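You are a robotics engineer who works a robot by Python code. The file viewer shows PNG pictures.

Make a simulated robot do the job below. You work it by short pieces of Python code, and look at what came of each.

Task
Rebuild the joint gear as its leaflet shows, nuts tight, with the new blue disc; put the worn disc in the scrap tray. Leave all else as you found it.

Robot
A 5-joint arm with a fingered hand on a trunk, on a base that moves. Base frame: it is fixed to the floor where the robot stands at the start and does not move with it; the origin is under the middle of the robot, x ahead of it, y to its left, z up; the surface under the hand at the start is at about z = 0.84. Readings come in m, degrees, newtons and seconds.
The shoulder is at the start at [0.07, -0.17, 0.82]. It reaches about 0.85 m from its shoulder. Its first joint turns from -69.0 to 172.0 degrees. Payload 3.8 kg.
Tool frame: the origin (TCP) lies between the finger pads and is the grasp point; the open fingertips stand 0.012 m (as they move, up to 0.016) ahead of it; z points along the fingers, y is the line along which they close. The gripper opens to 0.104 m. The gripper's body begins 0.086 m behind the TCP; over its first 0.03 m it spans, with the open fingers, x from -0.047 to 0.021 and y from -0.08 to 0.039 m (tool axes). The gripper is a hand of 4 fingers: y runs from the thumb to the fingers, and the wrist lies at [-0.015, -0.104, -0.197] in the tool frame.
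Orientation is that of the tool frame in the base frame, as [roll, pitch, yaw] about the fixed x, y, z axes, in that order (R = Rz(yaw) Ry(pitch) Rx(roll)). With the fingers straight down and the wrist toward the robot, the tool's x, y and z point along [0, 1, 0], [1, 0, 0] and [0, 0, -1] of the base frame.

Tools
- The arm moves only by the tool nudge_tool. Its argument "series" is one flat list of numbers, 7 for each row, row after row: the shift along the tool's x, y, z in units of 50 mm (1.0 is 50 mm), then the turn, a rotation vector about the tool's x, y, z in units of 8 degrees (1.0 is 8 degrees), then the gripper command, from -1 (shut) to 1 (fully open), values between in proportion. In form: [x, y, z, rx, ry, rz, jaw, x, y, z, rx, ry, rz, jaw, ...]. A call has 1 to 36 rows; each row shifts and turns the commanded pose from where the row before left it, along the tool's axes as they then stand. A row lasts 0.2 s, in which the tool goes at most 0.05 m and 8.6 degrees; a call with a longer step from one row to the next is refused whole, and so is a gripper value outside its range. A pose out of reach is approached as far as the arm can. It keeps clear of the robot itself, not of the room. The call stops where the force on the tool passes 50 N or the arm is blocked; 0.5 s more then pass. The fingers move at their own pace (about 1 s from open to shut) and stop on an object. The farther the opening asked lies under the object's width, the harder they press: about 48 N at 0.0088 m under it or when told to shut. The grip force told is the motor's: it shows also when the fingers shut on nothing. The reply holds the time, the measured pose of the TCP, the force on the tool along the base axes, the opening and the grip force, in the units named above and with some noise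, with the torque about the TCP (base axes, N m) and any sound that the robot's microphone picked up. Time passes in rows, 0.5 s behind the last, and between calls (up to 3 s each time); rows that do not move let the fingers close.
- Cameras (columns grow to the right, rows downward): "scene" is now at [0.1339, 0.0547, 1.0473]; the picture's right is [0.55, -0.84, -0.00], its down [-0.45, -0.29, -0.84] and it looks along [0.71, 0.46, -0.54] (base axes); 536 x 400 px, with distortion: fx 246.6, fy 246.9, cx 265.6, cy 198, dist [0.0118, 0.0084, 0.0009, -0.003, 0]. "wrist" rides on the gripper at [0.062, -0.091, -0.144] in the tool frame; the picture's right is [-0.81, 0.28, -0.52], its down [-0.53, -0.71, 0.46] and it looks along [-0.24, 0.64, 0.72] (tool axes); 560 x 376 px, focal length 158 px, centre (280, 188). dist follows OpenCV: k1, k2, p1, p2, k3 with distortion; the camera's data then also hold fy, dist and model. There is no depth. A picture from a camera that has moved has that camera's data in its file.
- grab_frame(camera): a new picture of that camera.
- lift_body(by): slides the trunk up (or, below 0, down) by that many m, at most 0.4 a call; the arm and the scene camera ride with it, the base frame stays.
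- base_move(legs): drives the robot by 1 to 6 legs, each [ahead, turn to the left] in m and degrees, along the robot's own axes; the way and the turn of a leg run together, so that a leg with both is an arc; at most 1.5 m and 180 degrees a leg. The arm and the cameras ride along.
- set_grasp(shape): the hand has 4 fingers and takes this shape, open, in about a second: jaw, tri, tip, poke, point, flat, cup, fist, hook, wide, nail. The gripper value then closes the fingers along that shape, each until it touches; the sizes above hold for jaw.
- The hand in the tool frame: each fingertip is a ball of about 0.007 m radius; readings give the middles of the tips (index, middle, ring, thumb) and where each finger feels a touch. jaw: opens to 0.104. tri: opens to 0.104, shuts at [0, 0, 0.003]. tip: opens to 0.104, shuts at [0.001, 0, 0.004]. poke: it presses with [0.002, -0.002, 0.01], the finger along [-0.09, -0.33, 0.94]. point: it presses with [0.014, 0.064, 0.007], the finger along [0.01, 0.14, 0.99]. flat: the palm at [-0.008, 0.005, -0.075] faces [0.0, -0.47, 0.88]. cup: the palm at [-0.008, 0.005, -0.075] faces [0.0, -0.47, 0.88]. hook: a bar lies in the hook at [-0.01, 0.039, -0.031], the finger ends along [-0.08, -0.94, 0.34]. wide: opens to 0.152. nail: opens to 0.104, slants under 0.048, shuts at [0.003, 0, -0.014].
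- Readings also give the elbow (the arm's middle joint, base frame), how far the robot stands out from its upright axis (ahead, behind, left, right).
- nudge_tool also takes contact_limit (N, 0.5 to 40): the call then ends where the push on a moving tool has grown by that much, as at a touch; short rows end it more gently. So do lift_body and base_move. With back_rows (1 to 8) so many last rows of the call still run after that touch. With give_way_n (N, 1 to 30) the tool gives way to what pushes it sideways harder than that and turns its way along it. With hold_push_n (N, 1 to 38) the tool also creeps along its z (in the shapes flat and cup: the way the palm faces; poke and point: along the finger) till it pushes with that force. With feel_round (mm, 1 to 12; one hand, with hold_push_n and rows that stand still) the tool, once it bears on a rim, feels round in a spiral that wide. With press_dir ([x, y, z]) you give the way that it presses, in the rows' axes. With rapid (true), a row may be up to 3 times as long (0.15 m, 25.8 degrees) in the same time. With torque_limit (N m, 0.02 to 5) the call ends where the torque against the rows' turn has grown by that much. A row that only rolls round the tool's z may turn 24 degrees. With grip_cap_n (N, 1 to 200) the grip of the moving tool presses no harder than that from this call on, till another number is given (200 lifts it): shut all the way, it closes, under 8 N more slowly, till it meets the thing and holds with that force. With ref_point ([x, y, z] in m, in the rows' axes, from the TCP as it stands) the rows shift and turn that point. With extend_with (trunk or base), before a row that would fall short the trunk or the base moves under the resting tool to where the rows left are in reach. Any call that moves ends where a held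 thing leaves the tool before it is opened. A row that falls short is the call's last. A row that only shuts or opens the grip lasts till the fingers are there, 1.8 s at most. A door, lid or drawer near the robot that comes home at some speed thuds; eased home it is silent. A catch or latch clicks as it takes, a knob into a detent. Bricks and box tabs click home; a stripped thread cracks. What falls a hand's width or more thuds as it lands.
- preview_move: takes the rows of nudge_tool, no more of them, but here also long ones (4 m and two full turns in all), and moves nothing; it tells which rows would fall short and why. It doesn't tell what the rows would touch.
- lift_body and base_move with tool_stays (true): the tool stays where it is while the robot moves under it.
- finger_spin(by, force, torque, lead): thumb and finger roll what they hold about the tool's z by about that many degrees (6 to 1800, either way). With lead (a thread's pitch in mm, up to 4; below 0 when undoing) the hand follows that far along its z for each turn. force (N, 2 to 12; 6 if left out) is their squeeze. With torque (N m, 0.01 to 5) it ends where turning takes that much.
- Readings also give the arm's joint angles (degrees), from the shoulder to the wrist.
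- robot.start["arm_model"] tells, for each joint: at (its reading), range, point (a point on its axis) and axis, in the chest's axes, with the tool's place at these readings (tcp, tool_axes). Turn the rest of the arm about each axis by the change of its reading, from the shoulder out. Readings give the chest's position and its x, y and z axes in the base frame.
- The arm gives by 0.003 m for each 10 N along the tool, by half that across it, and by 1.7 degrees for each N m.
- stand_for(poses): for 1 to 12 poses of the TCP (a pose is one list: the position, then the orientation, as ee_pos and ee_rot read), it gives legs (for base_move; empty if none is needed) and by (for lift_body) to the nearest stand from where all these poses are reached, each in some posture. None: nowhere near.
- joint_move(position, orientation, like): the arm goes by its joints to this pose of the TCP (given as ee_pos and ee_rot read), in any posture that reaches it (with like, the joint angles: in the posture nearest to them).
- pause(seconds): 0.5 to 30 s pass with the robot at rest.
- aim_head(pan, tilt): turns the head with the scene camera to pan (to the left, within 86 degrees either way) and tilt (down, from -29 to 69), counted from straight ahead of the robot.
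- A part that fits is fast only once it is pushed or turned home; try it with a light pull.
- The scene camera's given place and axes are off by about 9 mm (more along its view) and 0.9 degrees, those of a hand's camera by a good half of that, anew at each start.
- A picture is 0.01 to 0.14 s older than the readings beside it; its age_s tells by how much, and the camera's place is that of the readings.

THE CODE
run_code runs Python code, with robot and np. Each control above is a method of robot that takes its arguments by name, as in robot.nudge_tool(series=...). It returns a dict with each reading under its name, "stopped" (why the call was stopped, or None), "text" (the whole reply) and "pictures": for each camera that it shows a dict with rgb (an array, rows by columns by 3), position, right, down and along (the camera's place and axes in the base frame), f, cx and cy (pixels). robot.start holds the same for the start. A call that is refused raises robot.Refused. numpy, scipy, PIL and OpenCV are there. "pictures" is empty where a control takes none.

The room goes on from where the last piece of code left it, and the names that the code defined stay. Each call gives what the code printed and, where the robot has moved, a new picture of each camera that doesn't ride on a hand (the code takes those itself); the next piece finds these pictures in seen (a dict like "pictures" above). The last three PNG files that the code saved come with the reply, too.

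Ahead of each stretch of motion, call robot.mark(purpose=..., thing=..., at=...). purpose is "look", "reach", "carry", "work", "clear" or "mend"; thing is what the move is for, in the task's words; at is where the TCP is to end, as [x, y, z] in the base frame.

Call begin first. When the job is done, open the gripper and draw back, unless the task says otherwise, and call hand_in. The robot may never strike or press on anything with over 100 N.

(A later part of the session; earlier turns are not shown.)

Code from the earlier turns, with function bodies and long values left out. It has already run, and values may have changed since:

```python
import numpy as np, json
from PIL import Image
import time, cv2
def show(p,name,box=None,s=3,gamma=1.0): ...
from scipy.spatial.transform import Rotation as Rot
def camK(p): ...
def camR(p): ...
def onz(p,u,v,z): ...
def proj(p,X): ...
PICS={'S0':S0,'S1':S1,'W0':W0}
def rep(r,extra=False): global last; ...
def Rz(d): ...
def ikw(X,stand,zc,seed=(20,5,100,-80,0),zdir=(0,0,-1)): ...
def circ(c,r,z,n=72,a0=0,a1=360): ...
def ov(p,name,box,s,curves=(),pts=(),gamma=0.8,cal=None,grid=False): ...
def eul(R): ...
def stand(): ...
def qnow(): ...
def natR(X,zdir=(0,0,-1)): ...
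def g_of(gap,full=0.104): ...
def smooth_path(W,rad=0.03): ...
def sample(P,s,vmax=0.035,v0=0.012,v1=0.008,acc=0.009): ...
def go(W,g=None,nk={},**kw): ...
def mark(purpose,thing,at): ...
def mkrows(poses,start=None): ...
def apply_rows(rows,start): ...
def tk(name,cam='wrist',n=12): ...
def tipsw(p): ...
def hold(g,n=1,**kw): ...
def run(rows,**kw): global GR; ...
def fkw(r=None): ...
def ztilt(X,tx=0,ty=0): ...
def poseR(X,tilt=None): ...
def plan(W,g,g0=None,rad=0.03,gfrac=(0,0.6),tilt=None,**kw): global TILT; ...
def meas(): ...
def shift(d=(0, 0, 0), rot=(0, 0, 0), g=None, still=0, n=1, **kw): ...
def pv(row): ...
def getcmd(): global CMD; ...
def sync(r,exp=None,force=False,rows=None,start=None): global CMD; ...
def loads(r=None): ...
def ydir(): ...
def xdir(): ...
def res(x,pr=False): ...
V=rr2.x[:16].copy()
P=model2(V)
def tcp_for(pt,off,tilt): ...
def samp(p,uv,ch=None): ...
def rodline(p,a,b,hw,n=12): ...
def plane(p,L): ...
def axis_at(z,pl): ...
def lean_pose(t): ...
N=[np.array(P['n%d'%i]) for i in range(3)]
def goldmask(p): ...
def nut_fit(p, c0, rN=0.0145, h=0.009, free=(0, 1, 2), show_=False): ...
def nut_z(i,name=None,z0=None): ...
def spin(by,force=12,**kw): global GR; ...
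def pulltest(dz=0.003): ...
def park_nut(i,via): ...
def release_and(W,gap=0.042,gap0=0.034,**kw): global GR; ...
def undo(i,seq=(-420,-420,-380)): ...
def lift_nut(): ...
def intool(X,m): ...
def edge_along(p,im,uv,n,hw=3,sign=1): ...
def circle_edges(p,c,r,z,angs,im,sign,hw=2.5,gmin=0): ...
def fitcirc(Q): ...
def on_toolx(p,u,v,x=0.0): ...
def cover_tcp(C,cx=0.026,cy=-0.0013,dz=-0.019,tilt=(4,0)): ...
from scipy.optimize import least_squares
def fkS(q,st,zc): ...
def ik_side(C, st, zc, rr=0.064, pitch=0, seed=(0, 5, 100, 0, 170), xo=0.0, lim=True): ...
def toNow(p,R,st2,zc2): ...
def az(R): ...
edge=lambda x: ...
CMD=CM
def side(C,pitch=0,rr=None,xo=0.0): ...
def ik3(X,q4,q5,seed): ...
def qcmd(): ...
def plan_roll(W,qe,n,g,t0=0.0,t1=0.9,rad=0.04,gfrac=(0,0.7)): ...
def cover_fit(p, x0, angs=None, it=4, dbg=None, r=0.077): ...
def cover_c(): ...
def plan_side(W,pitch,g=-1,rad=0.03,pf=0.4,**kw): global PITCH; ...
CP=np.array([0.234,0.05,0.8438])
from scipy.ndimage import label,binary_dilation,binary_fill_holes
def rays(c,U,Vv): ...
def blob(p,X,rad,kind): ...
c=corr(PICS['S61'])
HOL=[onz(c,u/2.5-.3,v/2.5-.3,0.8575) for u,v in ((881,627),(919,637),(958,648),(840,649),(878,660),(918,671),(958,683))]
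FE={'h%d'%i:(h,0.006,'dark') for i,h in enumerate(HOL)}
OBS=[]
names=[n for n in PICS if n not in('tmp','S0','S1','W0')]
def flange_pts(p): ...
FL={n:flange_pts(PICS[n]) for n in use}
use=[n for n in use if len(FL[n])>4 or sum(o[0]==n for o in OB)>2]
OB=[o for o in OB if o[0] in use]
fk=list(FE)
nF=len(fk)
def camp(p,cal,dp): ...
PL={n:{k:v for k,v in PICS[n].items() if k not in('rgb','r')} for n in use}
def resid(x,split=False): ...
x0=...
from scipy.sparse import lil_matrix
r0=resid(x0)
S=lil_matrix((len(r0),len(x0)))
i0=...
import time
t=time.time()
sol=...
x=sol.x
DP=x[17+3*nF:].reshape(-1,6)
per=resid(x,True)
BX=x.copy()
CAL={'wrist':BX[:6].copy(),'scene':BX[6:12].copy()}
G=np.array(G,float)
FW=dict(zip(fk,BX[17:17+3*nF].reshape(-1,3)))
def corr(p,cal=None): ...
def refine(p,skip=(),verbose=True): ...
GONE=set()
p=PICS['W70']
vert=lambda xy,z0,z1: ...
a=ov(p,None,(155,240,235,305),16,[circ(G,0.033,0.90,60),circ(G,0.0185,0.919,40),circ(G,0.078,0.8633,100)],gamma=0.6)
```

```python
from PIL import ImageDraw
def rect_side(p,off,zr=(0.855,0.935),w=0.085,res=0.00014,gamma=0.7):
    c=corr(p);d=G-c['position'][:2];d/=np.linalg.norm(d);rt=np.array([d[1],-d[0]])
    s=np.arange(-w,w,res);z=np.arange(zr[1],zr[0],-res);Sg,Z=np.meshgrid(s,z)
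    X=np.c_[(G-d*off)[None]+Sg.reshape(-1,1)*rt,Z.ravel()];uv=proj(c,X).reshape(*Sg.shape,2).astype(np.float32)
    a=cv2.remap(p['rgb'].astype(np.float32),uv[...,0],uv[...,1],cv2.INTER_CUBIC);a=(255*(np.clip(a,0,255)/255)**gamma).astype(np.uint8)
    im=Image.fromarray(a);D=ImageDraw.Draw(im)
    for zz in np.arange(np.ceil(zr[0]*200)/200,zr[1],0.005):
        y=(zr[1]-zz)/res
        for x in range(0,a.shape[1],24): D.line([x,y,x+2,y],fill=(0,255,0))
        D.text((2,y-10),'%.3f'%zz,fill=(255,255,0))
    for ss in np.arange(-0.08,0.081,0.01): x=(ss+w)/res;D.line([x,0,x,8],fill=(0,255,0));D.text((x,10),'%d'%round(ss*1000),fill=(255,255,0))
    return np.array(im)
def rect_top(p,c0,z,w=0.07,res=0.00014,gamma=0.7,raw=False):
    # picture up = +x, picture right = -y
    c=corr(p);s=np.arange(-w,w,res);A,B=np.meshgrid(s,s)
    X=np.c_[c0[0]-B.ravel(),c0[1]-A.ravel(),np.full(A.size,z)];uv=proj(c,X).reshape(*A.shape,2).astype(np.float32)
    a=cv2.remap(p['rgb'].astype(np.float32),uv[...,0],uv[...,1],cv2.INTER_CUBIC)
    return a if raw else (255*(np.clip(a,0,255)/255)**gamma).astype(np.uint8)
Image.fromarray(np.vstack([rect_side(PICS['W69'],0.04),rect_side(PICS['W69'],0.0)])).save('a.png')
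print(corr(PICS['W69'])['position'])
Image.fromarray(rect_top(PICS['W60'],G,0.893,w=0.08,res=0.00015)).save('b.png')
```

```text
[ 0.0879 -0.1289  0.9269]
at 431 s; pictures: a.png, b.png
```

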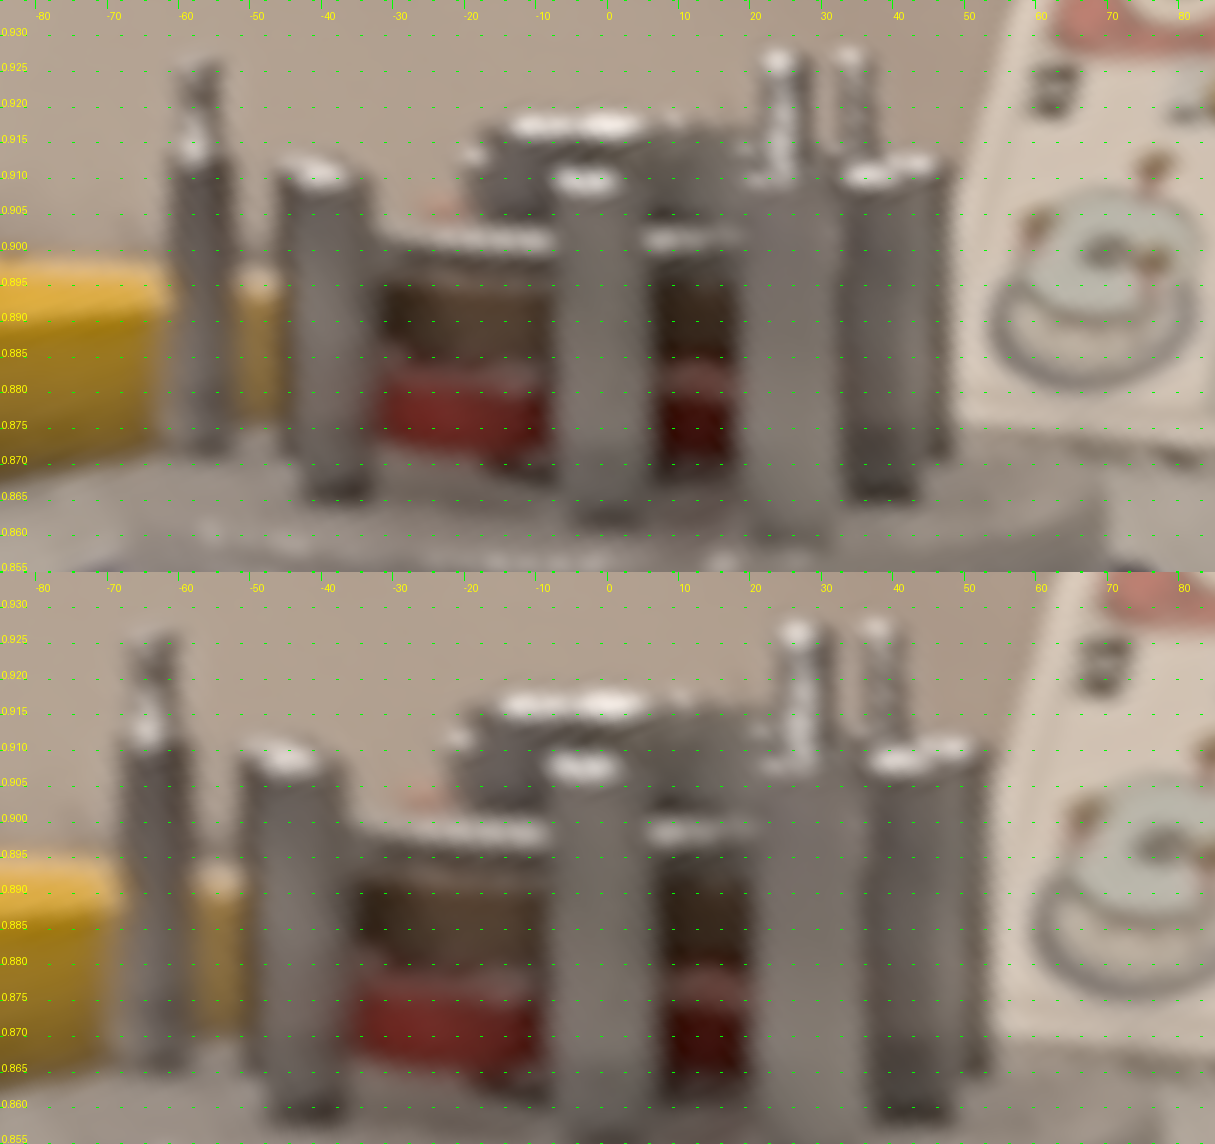

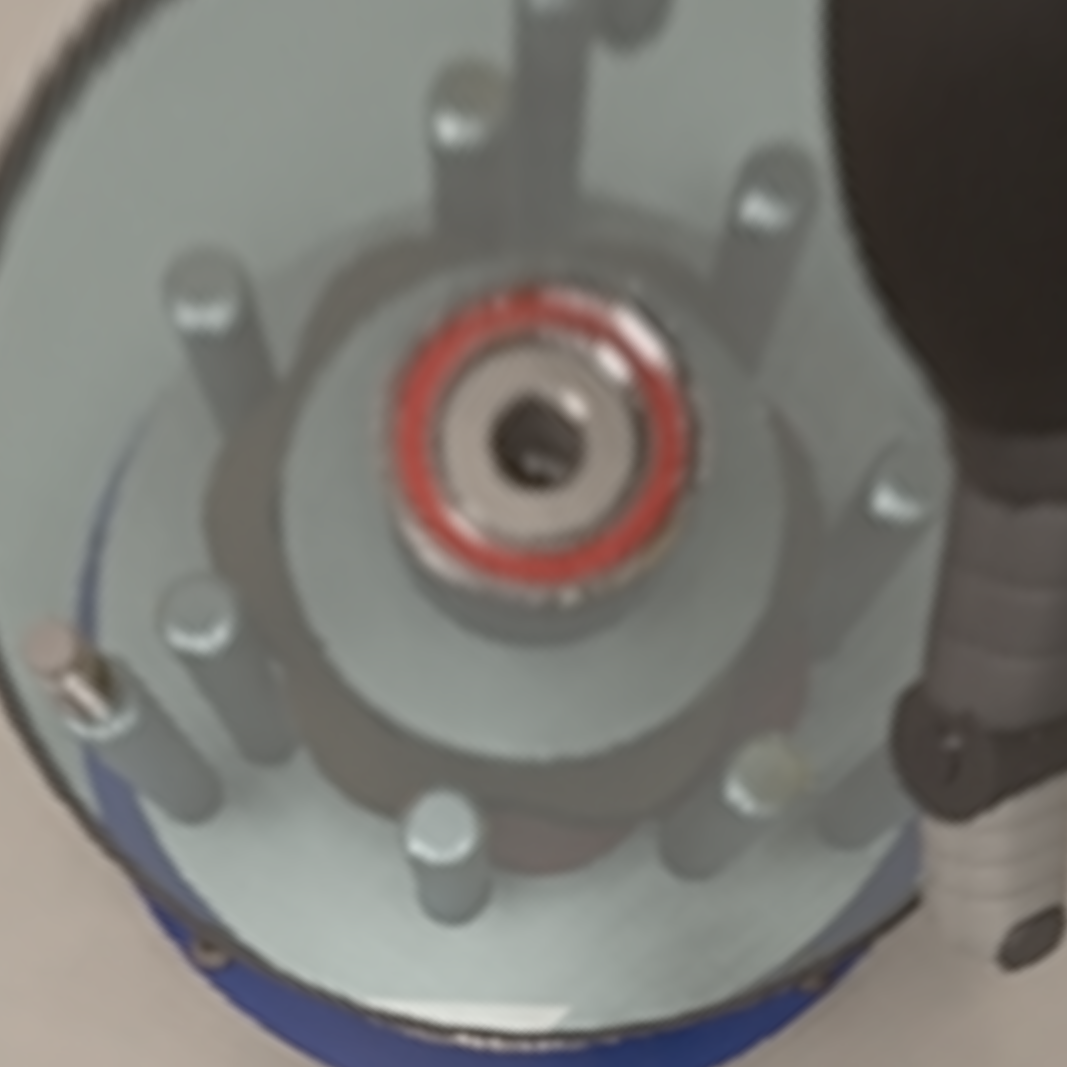

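```python
N=[n+np.array([0.0002,0.0021,0]) for n in N]
st,zc=stand()
for h in (22,23,24,25):
    ok,q,R=ikw([0.399,0.122,0.894],(st[0],st[1],h),zc,seed=(30,0,80,-75,0));print(h,ok,np.round(q,1),np.round(eul(R),1))
dh=23.3-st[2];o=np.array([st[0],st[1],0]);Xh=o+Rz(-dh)@(np.array([G[0],G[1],0.975])-o)
ok,qe,Re=ikw(Xh,st,zc,seed=(30,0,80,-75,0));print(Xh,ok,qe)
poses,Q=plan_roll([[0.153,-0.005,0.925],[0.25,0.09,0.985],Xh],qe,30,g_of(0.054),t0=0.17,t1=1.0,rad=0.04,gfrac=(0.5,1.0))
rows=mkrows(poses);A=np.array(rows).reshape(-1,7)
print(np.round(np.linalg.norm(A[:,3:6],axis=1)*8,1));print(np.round(Q[::3],1))
for X,R,g in poses[:14]:
    pts=np.array([X+R@np.array(t) for t in ([0.016,0.03,0.008],[-0.016,0.03,0.008],[0,0.045,-0.03],[-0.047,0.045,-0.04])])
    print(np.round(X,3),'cover dist',np.round(np.linalg.norm(pts[:,:2]-CP[:2],axis=1)-0.077,3),'z',np.round(pts[:,2],3))
print(robot.preview_move(series=rows)['text'])
```

```text
22 True [ 35.2  -2.5  72.3 -70.6  -3.4] [180.    0.  116.2]
23 True [ 34.6  -1.4  73.4 -71.   -2. ] [180.    0.  115.4]
24 True [ 34.   -0.4  74.5 -71.5  -0.5] [180.   -0.  114.6]
25 True [ 33.4   0.7  75.5 -71.9   1. ] [180.   -0.  113.8]
[0.3675 0.2366 0.975 ] True [ 39.1289  -0.3609  82.2897 -84.4206  -0.4662]
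[ 1.   1.3  1.6  2.   2.4  4.7  6.8  8.6 10.  10.3  9.8  9.2  8.8  8.4  8.2  8.   7.9  7.8  7.7  7.5  7.4  7.3  7.3  7.2  7.1  7.1  7.   6.9  6.7  6.6]
[[ -40.4   14.5  121.5  -26.3 -167. ]
 [ -42.1   18.5  125.8  -26.3 -167. ]
 [ -41.9   20.   132.   -30.1 -156.3]
 [ -34.     9.9  134.7  -36.7 -137.4]
 [ -23.4    2.8  134.4  -43.8 -116.8]
 [ -12.    -0.1  131.9  -51.4  -95.1]
 [  -0.3   -1.3  125.6  -59.1  -73.1]
 [  11.    -1.4  116.7  -66.7  -51.4]
 [  21.9   -1.   105.5  -73.9  -30.7]
 [  32.4   -0.6   92.2  -80.5  -11.8]]
[ 0.152 -0.008  0.85 ] cover dist [0.016 0.016 0.052 0.07 ] z [0.82  0.82  0.804 0.804]
[ 0.152 -0.008  0.859] cover dist [0.015 0.016 0.052 0.07 ] z [0.829 0.829 0.813 0.811]
[ 0.152 -0.007  0.869] cover dist [0.014 0.016 0.05  0.069] z [0.84  0.839 0.822 0.82 ]
[ 0.152 -0.007  0.88 ] cover dist [0.013 0.015 0.049 0.069] z [0.851 0.85  0.833 0.83 ]
[ 0.153 -0.006  0.892] cover dist [0.011 0.014 0.048 0.068] z [0.864 0.861 0.845 0.84 ]
[ 0.154 -0.004  0.904] cover dist [0.008 0.011 0.045 0.065] z [0.875 0.875 0.857 0.856]
[0.158 0.    0.917] cover dist [0.003 0.005 0.039 0.06 ] z [0.886 0.89  0.869 0.873]
[0.165 0.007 0.928] cover dist [-0.006 -0.004  0.029  0.051] z [0.896 0.903 0.881 0.89 ]
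[0.173 0.015 0.937] cover dist [-0.018 -0.016  0.017  0.041] z [0.905 0.916 0.892 0.907]
[0.184 0.025 0.944] cover dist [-0.032 -0.028  0.005  0.031] z [0.911 0.927 0.902 0.924]
[0.194 0.035 0.95 ] cover dist [-0.045 -0.036 -0.005  0.023] z [0.918 0.937 0.913 0.941]
[0.205 0.046 0.957] cover dist [-0.054 -0.039 -0.01   0.017] z [0.925 0.948 0.925 0.959]
[0.216 0.057 0.964] cover dist [-0.053 -0.035 -0.012  0.015] z [0.933 0.959 0.938 0.976]
[0.227 0.068 0.971] cover dist [-0.041 -0.026 -0.008  0.015] z [0.941 0.969 0.951 0.993]
every row is in reach
fingertips at the last pose, as now bent (base frame): [[0.381, 0.255, 0.971], [0.391, 0.241, 0.971], [0.376, 0.212, 1.031], [0.349, 0.223, 0.972]]
at 431 s; pictures: scene
```

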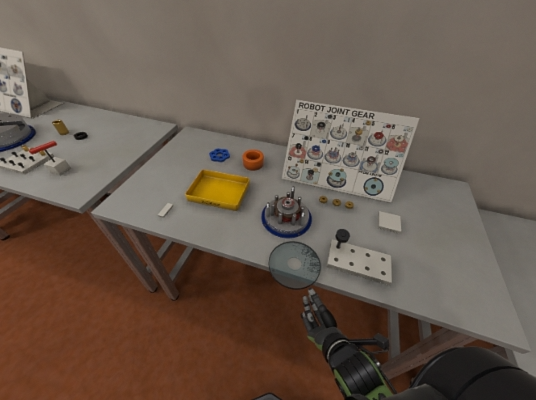

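```python
def resample(poses,dmax=0.035,amax=8.0,d0=0.008):
    Pp=[CMD]+[(p,R) for p,R,g in poses];n=len(poses)
    d=np.array([np.linalg.norm(Pp[i+1][0]-Pp[i][0]) for i in range(n)]);a=np.array([Rot.from_matrix(Pp[i][1].T@Pp[i+1][1]).magnitude()*57.296 for i in range(n)])
    s=np.cumsum(d)-d/2;v=np.minimum(dmax,np.sqrt(d0**2+2*0.007*np.minimum(s,s[-1]+d[-1]/2-s)))
    t=np.cumsum(np.maximum(d/v,a/amax));m=int(np.ceil(t[-1]))
    return [poses[min(n-1,int(np.argmin(np.abs(t-tt))))] for tt in np.linspace(0,t[-1],m+1)[1:]]
dh=24.3-st[2];Xh=o+Rz(-dh)@(np.array([G[0],G[1],0.975])-o)
ok,qe,Re=ikw(Xh,st,zc,seed=(30,0,80,-75,0))
poses,Q=plan_roll([[0.153,-0.005,0.925],[0.25,0.09,0.985],Xh],qe,400,g_of(0.054),t0=0.17,t1=1.0,rad=0.04,gfrac=(0.5,1.0))
poses=resample(poses);rows=mkrows(poses);A=np.array(rows).reshape(-1,7)
print(len(A),np.round(np.linalg.norm(A[:,3:6],axis=1)*8,1))
pr=robot.preview_move(series=rows)['text'];print(pr)
if pr.startswith('every'):
    mark('reach','red bearing and carrier',[G[0],G[1],0.914])
    r=run(rows)
    r=rep(robot.base_move(legs=[[0,float(dh)]]));sync(r)
    pw=tk('W71',n=16);refine(pw);print(stand())
    Image.fromarray(rect_top(pw,G,0.895,w=0.08,res=0.00015)).save('a.png')
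    show(pw,'b.png',None,2.5,0.8)
```

```text
28 [1.5 2.9 3.5 8.  7.6 7.7 7.6 7.7 8.2 7.8 7.5 7.8 7.6 8.  7.8 7.6 8.1 7.4 7.9 7.8 7.7 7.7 8.2 7.6 8.  7.3 7.7 8. ]
every row is in reach
fingertips at the last pose, as now bent (base frame): [[0.386, 0.244, 0.971], [0.396, 0.229, 0.971], [0.38, 0.2, 1.031], [0.353, 0.213, 0.972]]
t 436.7 pos [0.3732, 0.2252, 0.976] rot [-180.0, 0.1, 122.6] F [-0.3, -0.1, -0.6] M [0.03, -0.03, 0.02] gap 0.0529 grip 0.0 stopped: None
    joint angles: [38.7, 0.9, 0.0, 83.3, 0.0, -85.0, 0.9]
    joints allow a turn about the tool's z of: [0.0, 0.0]
    chest position: [-0.2717, -0.0119, 1.2942]
    meas [0.3729 0.2246 0.9755] [-180.      0.14  122.62] | cmd [0.3718 0.2254 0.975 ] [-180.      0.    122.63] kept 
    tips [[0.0087, 0.0343, 0.0039], [-0.0087, 0.0342, 0.0032], [-0.0235, -0.0067, -0.0562], [-0.0002, -0.035, 0.0036]]
t 438.0 pos [0.4032, 0.113, 0.9758] rot [-179.9, 0.0, 112.9] F [-0.4, 0.9, 0.7] M [0.01, -0.02, 0.05] gap 0.0529 grip 0.0 stopped: None
    joint angles: [38.8, 0.9, 0.0, 83.2, 0.0, -85.2, 1.0]
    chest position: [-0.2716, -0.012, 1.2942]
    meas [0.403  0.1132 0.9754] [-179.86    0.06  112.96] | cmd [0.4027 0.1128 0.9751] [-179.86    0.13  112.94] read 
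    tips [[0.0087, 0.0343, 0.0039], [-0.0087, 0.0342, 0.0032], [-0.0235, -0.0067, -0.0562], [-0.0002, -0.035, 0.0036]]
   refine 14 4 [ 0.34 -0.44 -0.21  0.04  0.3   1.64] rms 0.49
((-0.2716, -0.012, np.float64(24.291748036017538)), 1.2942)
at 438 s; pictures: scene, a.png, b.png
```

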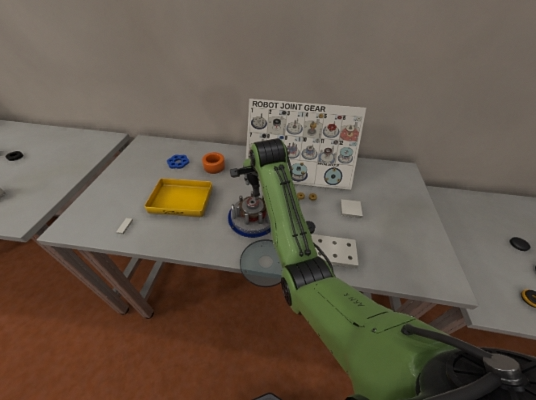

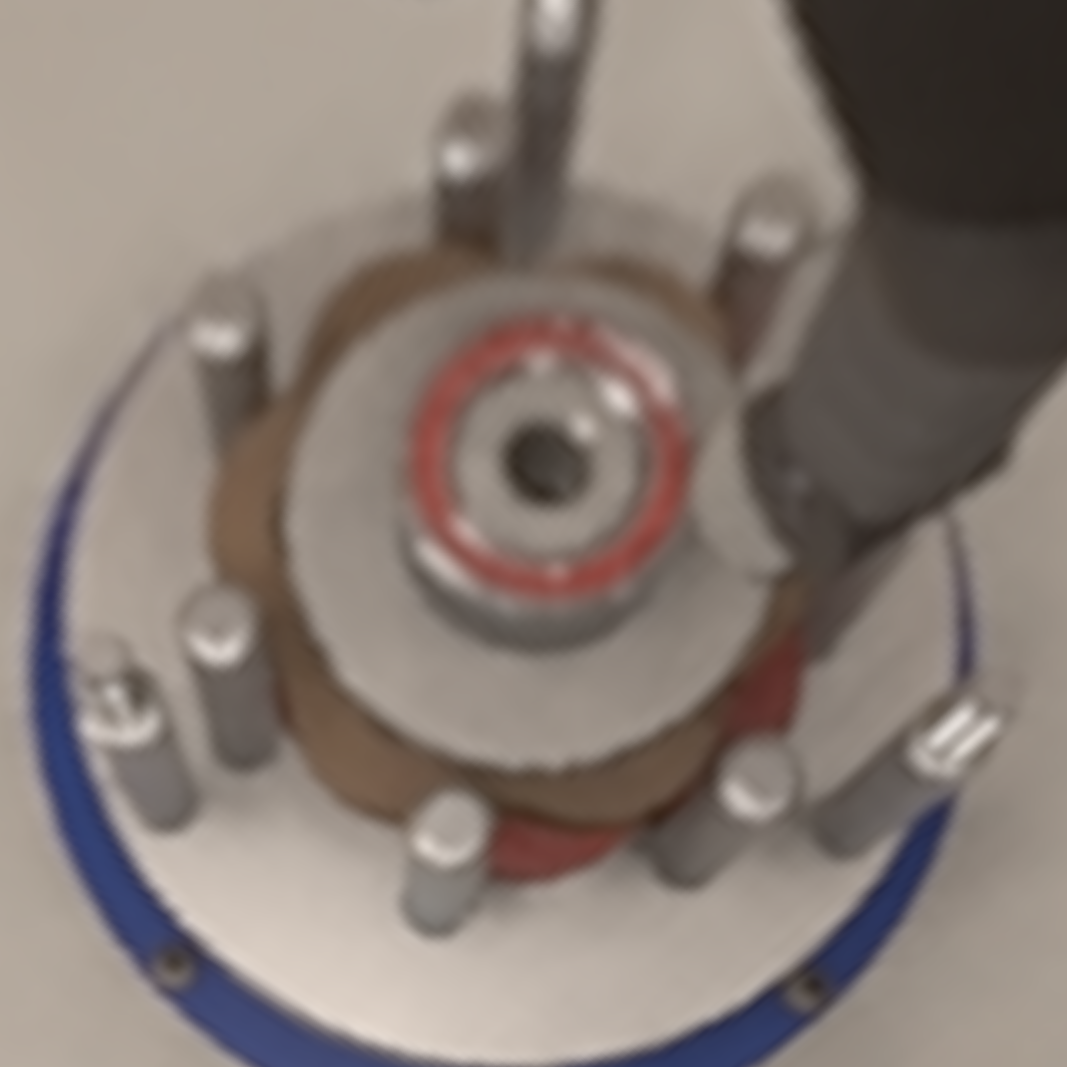

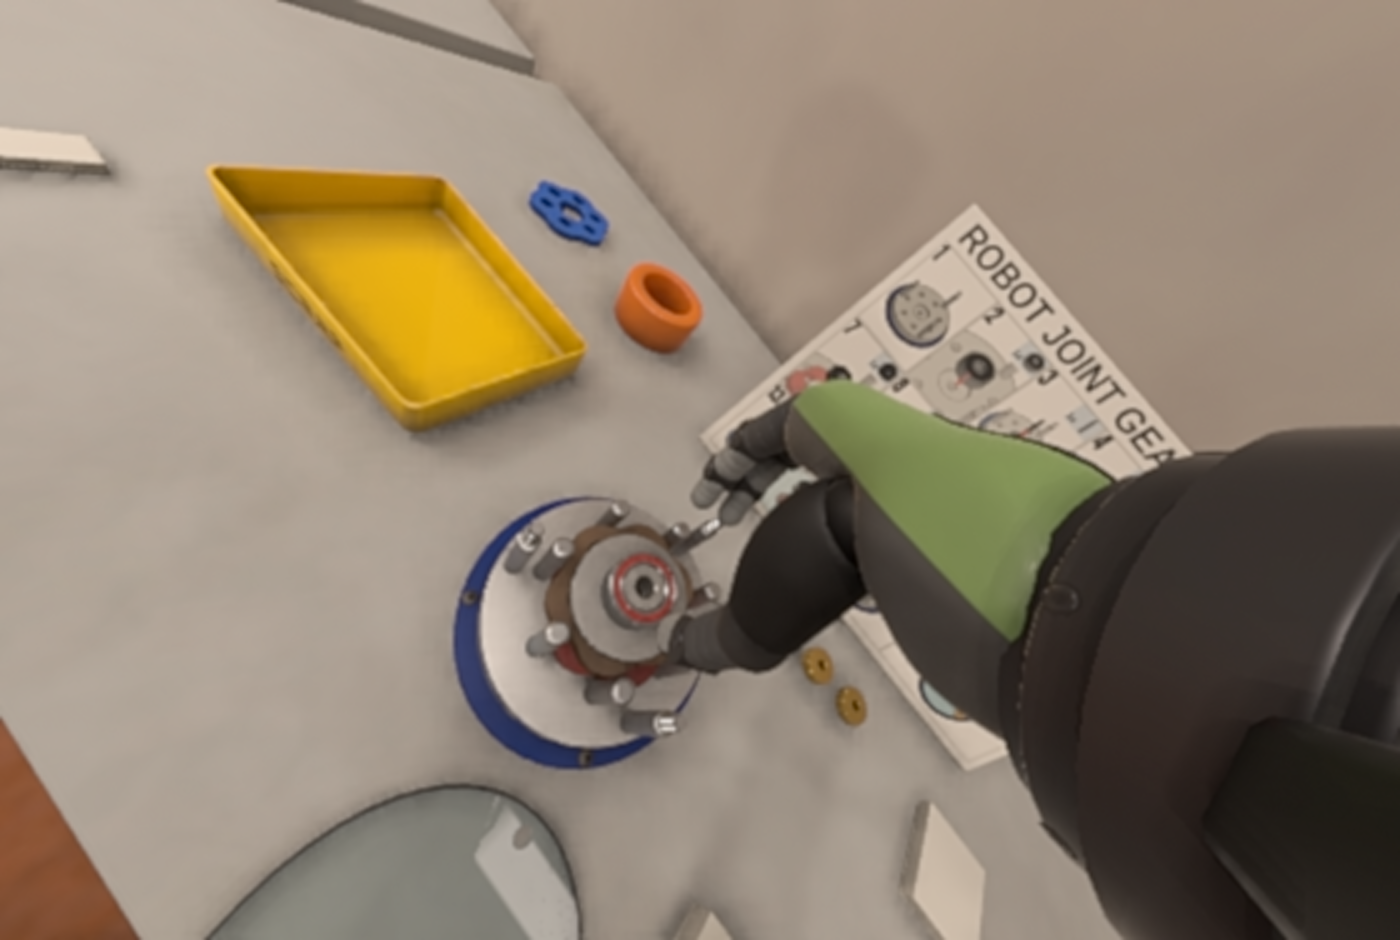

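```python
def ring_fit(p,c0,z,r0=0.0175,angs=None,hw=0.004,chan='red'):
    c=corr(p);a=p['rgb'].astype(float);im=(a[...,0]-a[...,1])/(a.sum(2)+30);c0=np.array(c0[:2],float)
    angs=np.arange(0,360,10) if angs is None else angs
    for it in range(3):
        Q=[]
        for an in np.radians(angs):
            d=np.array([np.cos(an),np.sin(an)]);s=np.linspace(r0-hw,r0+hw,41);X=np.c_[c0+s[:,None]*d,np.full(41,z)]
            f=samp(p,proj(c,X),im);b=max(f[:3].mean(),f[-3:].mean())
            if f.max()>0.13 and f.max()-b>0.05:
                w=np.clip(f-(b+f.max())/2,0,None);Q.append(c0+d*(s*w).sum()/w.sum())
        x,sd=fitcirc(np.array(Q));c0=x[:2];r0=x[2]
    return x,sd,len(Q)
for n in ('W71','W60'): print(n,[np.round(ring_fit(PICS[n],G,z)[0],4) for z in (0.915,0.917)],ring_fit(PICS[n],G,0.916)[1:])
TILT=[0,0]
Xb=np.array([G[0],G[1],0.915]);Rb=poseR(Xb);Xb=Xb-0.0007*Rb[:,1]+0.0003*Rb[:,0]
go([Xb+[0,0,0.016]],vmax=0.02)
pw=tk('W72');refine(pw);print(ring_fit(pw,G,0.916))
ov(pw,'a.png',(200,150,340,290),8,[circ(G,0.020,0.916),circ(G,0.035,0.902)],tipsw(pw),gamma=0.7)
```

```text
W71 [array([0.403 , 0.1143, 0.0169]), array([0.4019, 0.1146, 0.0167])] (np.float64(0.00023746346003346863), 33)
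W60 [array([0.4033, 0.1145, 0.0168]), array([0.4021, 0.1146, 0.0166])] (np.float64(0.00025111018359308786), 36)
t 439.0 pos [0.4013, 0.1134, 0.9312] rot [-179.8, -0.2, 113.1] F [-0.2, 0.6, -0.6] M [0.02, 0.01, 0.04] gap 0.0529 grip 0.1 stopped: None
    joint angles: [35.8, 0.7, 0.0, 79.2, 0.0, -78.2, 1.0]
    joints allow a turn about the tool's z of: [0.0, 0.0]
    chest position: [-0.2715, -0.0117, 1.2942]
    meas [0.402  0.1145 0.9314] [-179.85   -0.09  113.07] | cmd [0.4017 0.1142 0.931 ] [180.    -0.   113.11] kept 
    tips [[0.0087, 0.0343, 0.0039], [-0.0087, 0.0342, 0.0032], [-0.0235, -0.0067, -0.0562], [-0.0002, -0.035, 0.0036]]
   refine 12 4 [ 0.03  0.03 -0.79 -0.61 -0.44 -0.44] rms 0.44
(array([0.4023, 0.1145, 0.0169]), np.float64(0.0002891761525177519), 33)
at 439 s; pictures: scene, a.png
```

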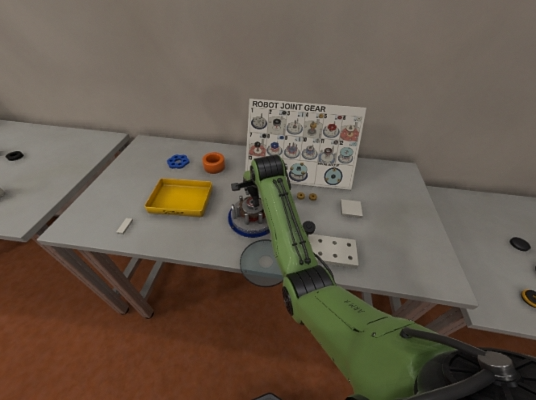

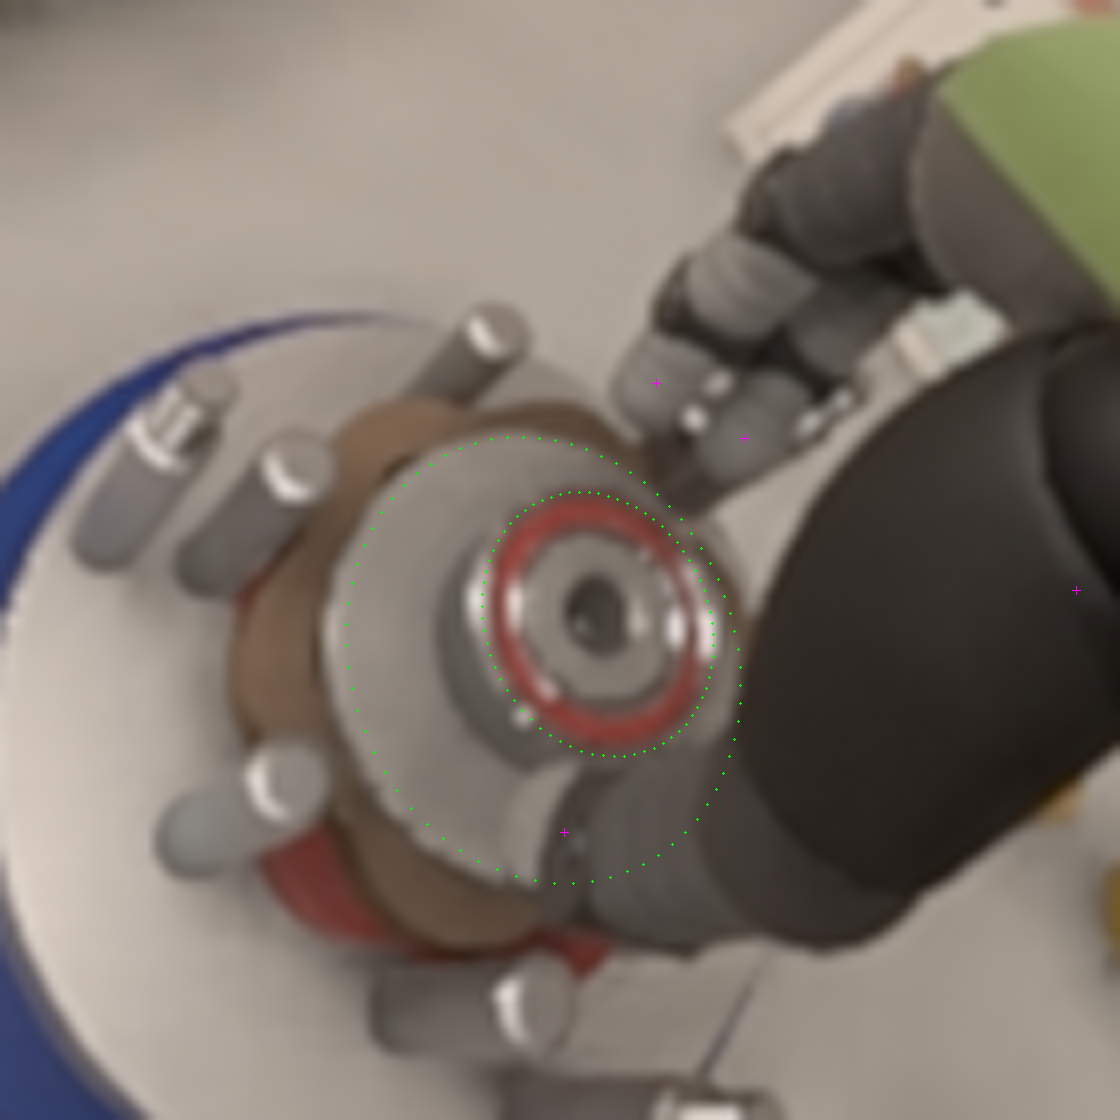

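```python
Xb=Xb+[0.0002,0.0002,-0.0005]
go([Xb],g=g_of(0.048),gfrac=(0,0.3),nk=dict(contact_limit=3),vmax=0.005,v0=0.005,v1=0.003)
r=hold(-1,3,grip_cap_n=20);loads()
pw=tk('W73');refine(pw);print(ring_fit(pw,G,0.916))
CARR_SEAT=(CMD[0].copy(),CMD[1].copy());STAND_C=stand()
mark('carry','red bearing and carrier (out, to the bench)',[0.43,-0.05,0.885])
go([CMD[0]+[0,0,0.006]],nk=dict(contact_limit=6),vmax=0.002,v0=0.002,v1=0.002);loads()
pw2=tk('W74');refine(pw2)
a=ov(pw,None,(215,165,315,275),8,gamma=0.7);b=ov(pw2,None,(215,165,315,275),8,gamma=0.7)
Image.fromarray(np.hstack([a,b])).save('a.png')
```

```text
t 440.2 pos [0.4033, 0.1146, 0.9147] rot [-179.9, -0.1, 113.1] F [0.2, -0.1, -0.4] M [0.0, -0.01, 0.02] gap 0.0474 grip 0.0 stopped: None
    joint angles: [34.8, 0.7, 0.0, 77.5, 0.0, -75.3, 1.0]
    joints allow a turn about the tool's z of: [0.0, 0.0]
    chest position: [-0.2716, -0.0117, 1.2942]
    meas [0.4025 0.1143 0.9149] [-179.98   -0.08  113.12] | cmd [0.4019 0.1144 0.9145] [180.    0.  113.1] kept 
    tips [[0.0082, 0.0313, 0.0038], [-0.0091, 0.0309, 0.004], [-0.0235, -0.0067, -0.0562], [-0.0002, -0.0329, 0.0029]]
t 441.7 pos [0.4034, 0.1146, 0.9146] rot [-179.9, -0.1, 113.1] F [0.4, -0.1, -0.1] M [-0.02, -0.01, 0.01] gap 0.0307 grip 19.8 stopped: None
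    mean force: [0.13, 0.26, 0.06]
    touch: [[0.0079, 0.0187, 0.0041], [-0.0086, 0.0201, 0.0045], -, [-0.0003, -0.0204, 0.0026]]
    joint angles: [34.8, 0.7, 0.0, 77.5, 0.0, -75.3, 1.0]
    joints allow a turn about the tool's z of: [0.0, 0.0]
    chest position: [-0.2715, -0.0116, 1.2942]
    meas [0.4025 0.1144 0.9148] [-179.98   -0.08  113.12] | cmd [0.4019 0.1144 0.9145] [180.    0.  113.1] kept 
    tips [[0.0092, 0.0221, 0.0041], [-0.009, 0.0236, 0.0046], [-0.0248, -0.0065, -0.0621], [-0.0005, -0.0228, 0.0033]]
    tool F [ 0.19  0.22 -0.06] tool M [-0.001 -0.022 -0.01 ]
   refine 12 4 [ 0.53  0.94 -0.45 -1.22 -0.11  0.1 ] rms 0.62
(array([0.4038, 0.1137, 0.0166]), np.float64(0.00032362086774404144), 23)
t 443.0 pos [0.4014, 0.1147, 0.9207] rot [-180.0, 0.0, 113.1] F [-0.1, 0.0, 0.2] M [-0.01, 0.0, 0.01] gap 0.0306 grip 19.6 stopped: None
    touch: [[0.0082, 0.0188, 0.0034], [-0.0085, 0.0193, 0.0042], -, [0.0003, -0.0202, 0.0026]]
    joint angles: [35.1, 0.7, 0.0, 78.2, 0.0, -76.3, 1.0]
    joints allow a turn about the tool's z of: [0.0, 0.0]
    chest position: [-0.2714, -0.0116, 1.2942]
    meas [0.4021 0.1148 0.9204] [-179.98   -0.01  113.09] | cmd [0.4019 0.1144 0.9205] [180.    -0.   113.08] kept 
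    tips [[0.0092, 0.0221, 0.0041], [-0.009, 0.0236, 0.0046], [-0.0247, -0.0035, -0.0654], [-0.0005, -0.0228, 0.0033]]
    tool F [ 0.04 -0.09 -0.2 ] tool M [ 0.004 -0.009 -0.01 ]
   refine 12 3 [ 0.39  0.08 -0.29 -0.74  0.15 -0.12] rms 0.36
at 443 s; pictures: scene, a.png
```

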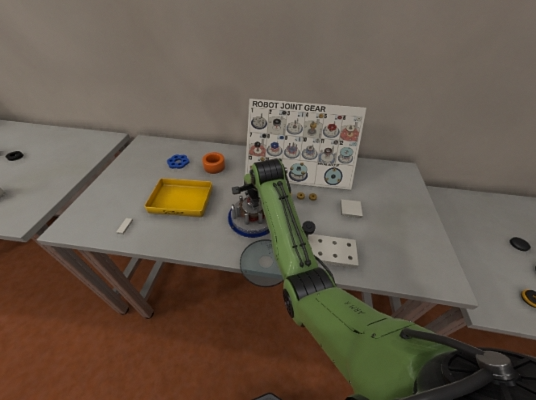

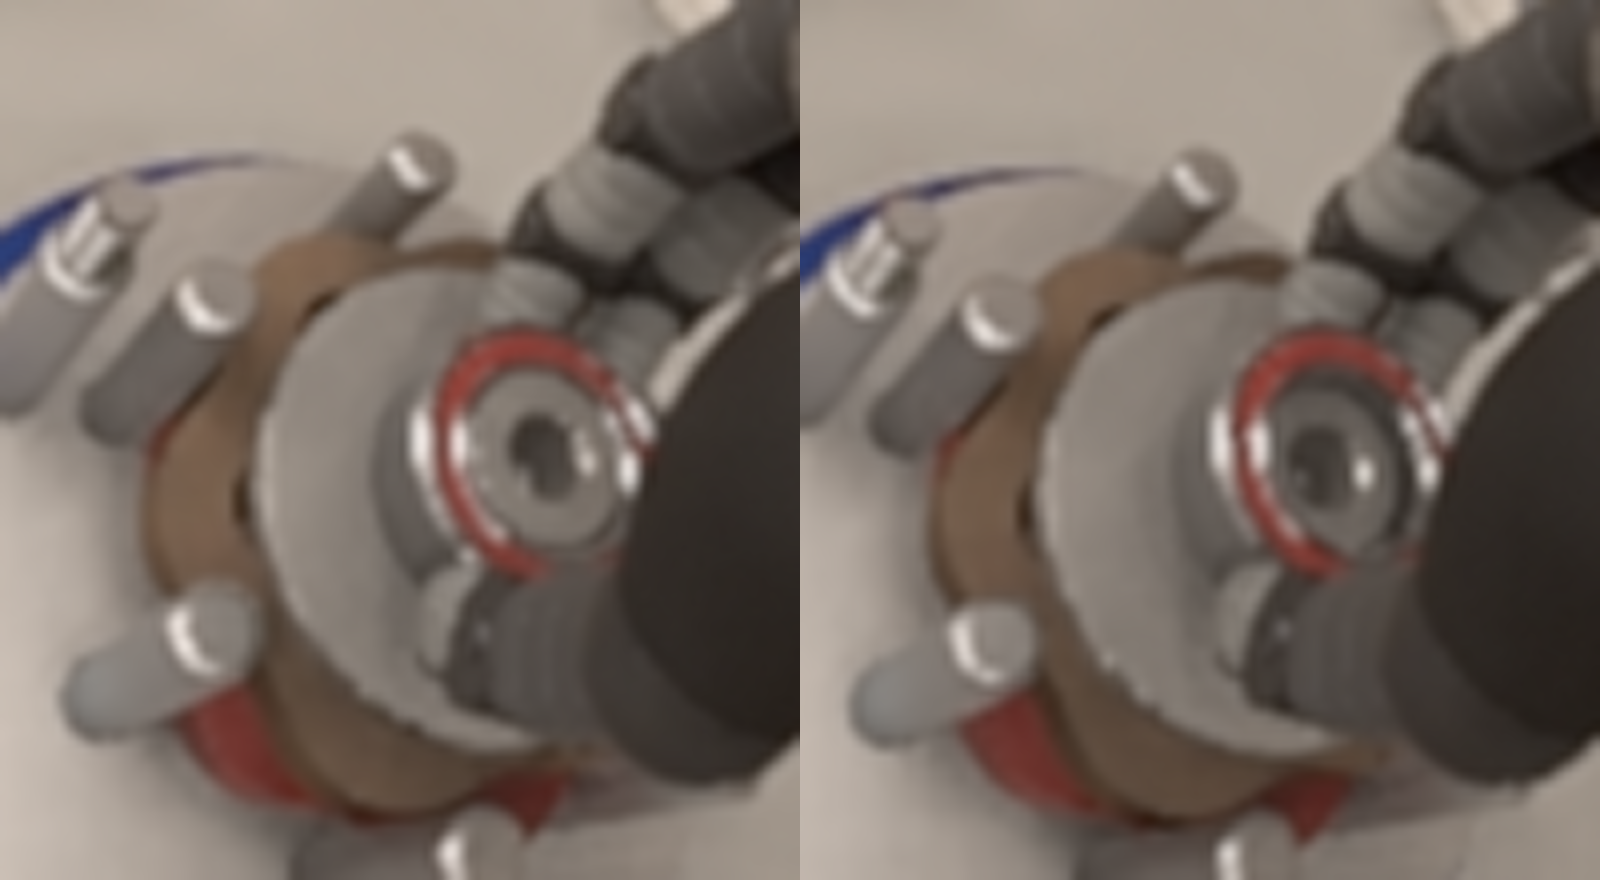

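```python
BEAR_SEAT=CARR_SEAT
BP=np.array([0.452,-0.018])
mark('carry','red bearing (to the bench)',[BP[0],BP[1],0.853])
go([CMD[0]+[0,0,0.013]],nk=dict(contact_limit=4),vmax=0.005,v0=0.003,v1=0.005)
go([[CMD[0][0],CMD[0][1],0.962],[BP[0],BP[1],0.962],[BP[0],BP[1],0.863]],vmax=0.034,rad=0.03)
go([[BP[0],BP[1],0.850]],nk=dict(contact_limit=2),vmax=0.003,v0=0.003,v1=0.002);loads()
pw=tk('W75');refine(pw);print(ring_fit(pw,BP,0.854))
ov(pw,'a.png',(200,150,340,290),8,[],tipsw(pw),gamma=0.7)
```

```text
t 444.0 pos [0.4022, 0.1155, 0.9339] rot [179.9, -0.1, 113.1] F [-0.8, -0.7, -0.9] M [0.02, 0.02, 0.02] gap 0.0306 grip 20.2 stopped: None
    touch: [[0.0077, 0.0187, 0.0041], [-0.0084, 0.0197, 0.0045], -, [-0.0005, -0.0197, 0.003]]
    joint angles: [35.9, 0.7, 0.0, 79.5, 0.0, -78.4, 1.0]
    joints allow a turn about the tool's z of: [0.0, 0.0]
    chest position: [-0.2714, -0.0116, 1.2942]
    meas [0.4024 0.1154 0.9335] [179.95  -0.08 113.07] | cmd [0.4019 0.1144 0.9335] [180.    -0.   113.07] kept 
    tips [[0.0092, 0.0221, 0.0041], [-0.009, 0.0236, 0.0046], [-0.0247, -0.0035, -0.0654], [-0.0005, -0.0228, 0.0033]]
t 446.4 pos [0.4522, -0.0187, 0.8608] rot [179.8, -0.1, 91.9] F [1.0, -0.2, -0.6] M [-0.02, 0.01, 0.04] gap 0.0305 grip 19.9 stopped: None
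    touch: [[0.0077, 0.0193, 0.0029], [-0.0084, 0.02, 0.004], -, [-0.0011, -0.0203, 0.0035]]
    joint angles: [32.4, 13.3, 0.0, 68.7, 0.0, -66.2, 18.8]
    joints allow a turn about the tool's z of: [0.0, 0.0]
    chest position: [-0.2714, -0.0118, 1.2942]
    meas [ 0.4524 -0.0179  0.8611] [179.87  -0.08  91.88] | cmd [ 0.452 -0.018  0.863] [180.    -0.    91.89] kept 
    tips [[0.0092, 0.0221, 0.0041], [-0.009, 0.0236, 0.0046], [-0.0247, -0.0035, -0.0654], [-0.0011, -0.0227, 0.0032]]
t 448.2 pos [0.4529, -0.0176, 0.8521] rot [179.8, 0.0, 92.3] F [0.1, 0.3, -0.5] M [-0.02, 0.0, -0.01] gap 0.0306 grip 19.3 stopped: stopped in row 5: the force on the tool changed by as much as was asked; the commanded pose now lies on the row's line, as far along as the tool got
    touch: [[0.0082, 0.0195, 0.0044], [-0.0084, 0.02, 0.0035], -, [-0.0004, -0.0201, 0.0039]]
    joint angles: [32.4, 13.1, 0.0, 66.7, 0.0, -64.0, 18.4]
    joints allow a turn about the tool's z of: [0.0, 0.0]
    chest position: [-0.2717, -0.0117, 1.2942]
    stopped in row 5: the force on the tool changed by as much as was asked; the commanded pose now lies on the row's line, as far along as the tool got
    meas [ 0.4534 -0.0171  0.8524] [179.77  -0.    92.34] | cmd [ 0.452 -0.018  0.852] [179.99   0.    92.22] read 
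    tips [[0.0092, 0.0221, 0.0041], [-0.009, 0.0236, 0.0046], [-0.0247, -0.0035, -0.0654], [0.0004, -0.0229, 0.0018]]
    tool F [0.3  0.11 0.5 ] tool M [ 0.001 -0.02   0.01 ]
   refine 3 0 [-0.17 -0.5  -0.02  0.35 -0.14  0.02] rms 0.43
(array([ 0.4555, -0.0183,  0.017 ]), np.float64(0.00037227680528749614), 25)
at 448 s; pictures: scene, a.png
```

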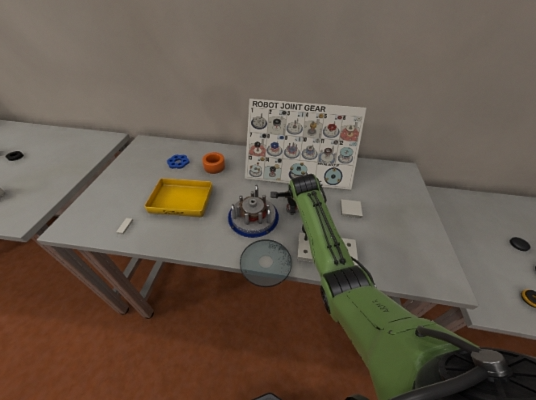

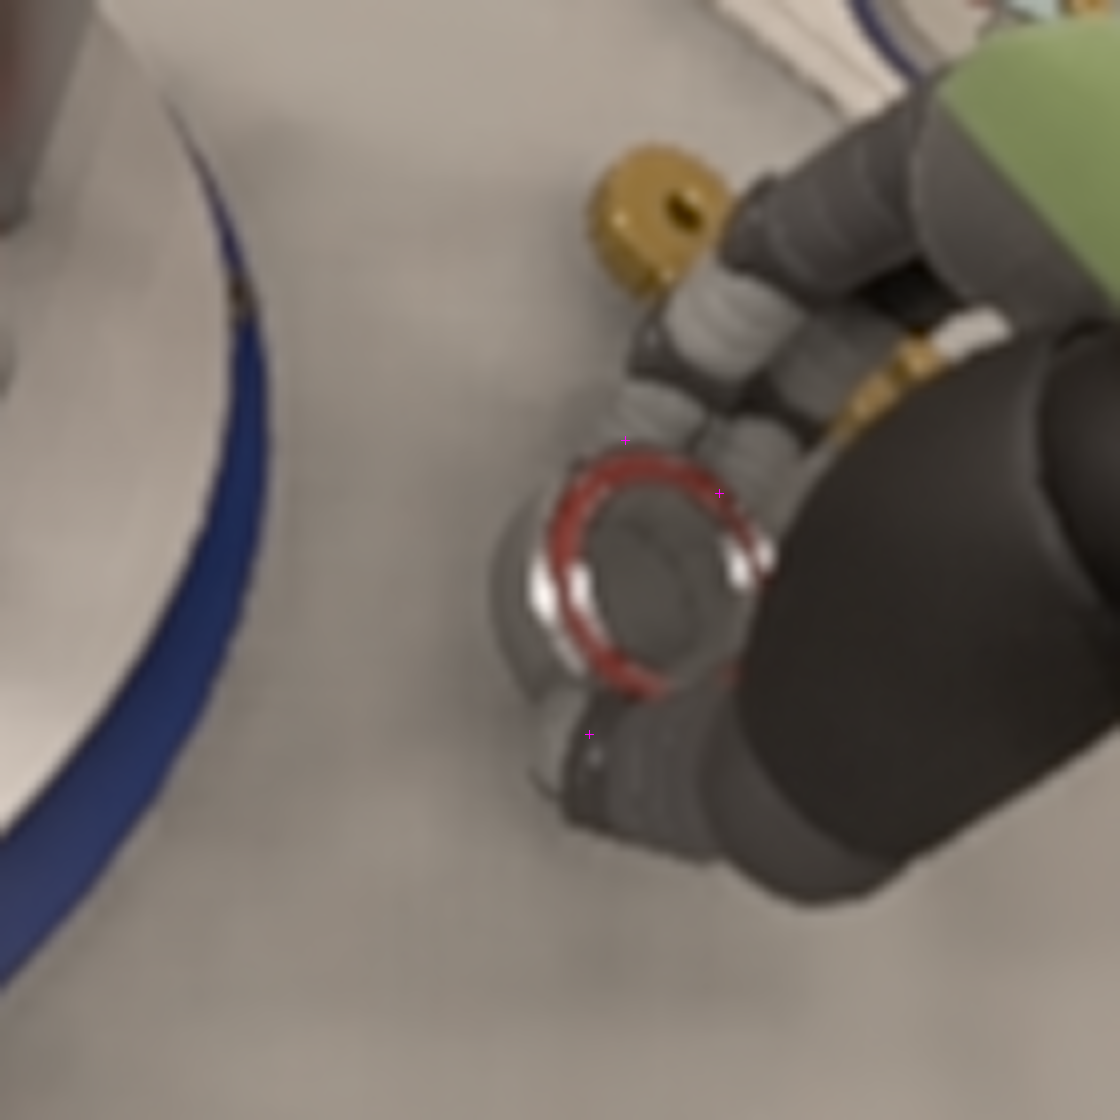

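```python
BEAR_PARK=(CMD[0].copy(),CMD[1].copy())
Xc=CARR_SEAT[0].copy()
mark('reach','carrier (by its hub)',Xc)
release_and([[BP[0],BP[1],0.962],[Xc[0],Xc[1],0.962],[Xc[0],Xc[1],0.934]],gap=0.040,gap0=0.052,gfrac=(0.4,0.8),vmax=0.034,rad=0.03,v0=0.006)
pw=tk('W76',n=16);refine(pw);ps=tk('S76','scene')
ov(pw,'a.png',(200,150,340,290),8,[circ(G,0.0125,0.916),circ(G,0.037,0.900)],tipsw(pw),gamma=0.7)
```

```text
t 451.9 pos [0.402, 0.1143, 0.9338] rot [179.9, 0.0, 113.1] F [0.3, -0.6, 0.8] M [-0.01, 0.04, 0.01] gap 0.0388 grip 0.1 stopped: None
    joint angles: [35.7, 0.7, 0.0, 79.9, 0.0, -78.5, 1.0]
    joints allow a turn about the tool's z of: [0.0, 0.0]
    chest position: [-0.2716, -0.0117, 1.2942]
    meas [0.4021 0.1147 0.934 ] [179.9   -0.06 113.06] | cmd [0.4019 0.1144 0.934 ] [180.     0.   113.07] kept 
    tips [[0.0077, 0.0265, 0.0038], [-0.0098, 0.0267, 0.0027], [-0.0242, -0.007, -0.0546], [0.0001, -0.0283, 0.0024]]
   refine 12 3 [-0.34 -0.45 -0.35  0.37 -0.61 -0.45] rms 0.48
at 452 s; pictures: scene, a.png
```

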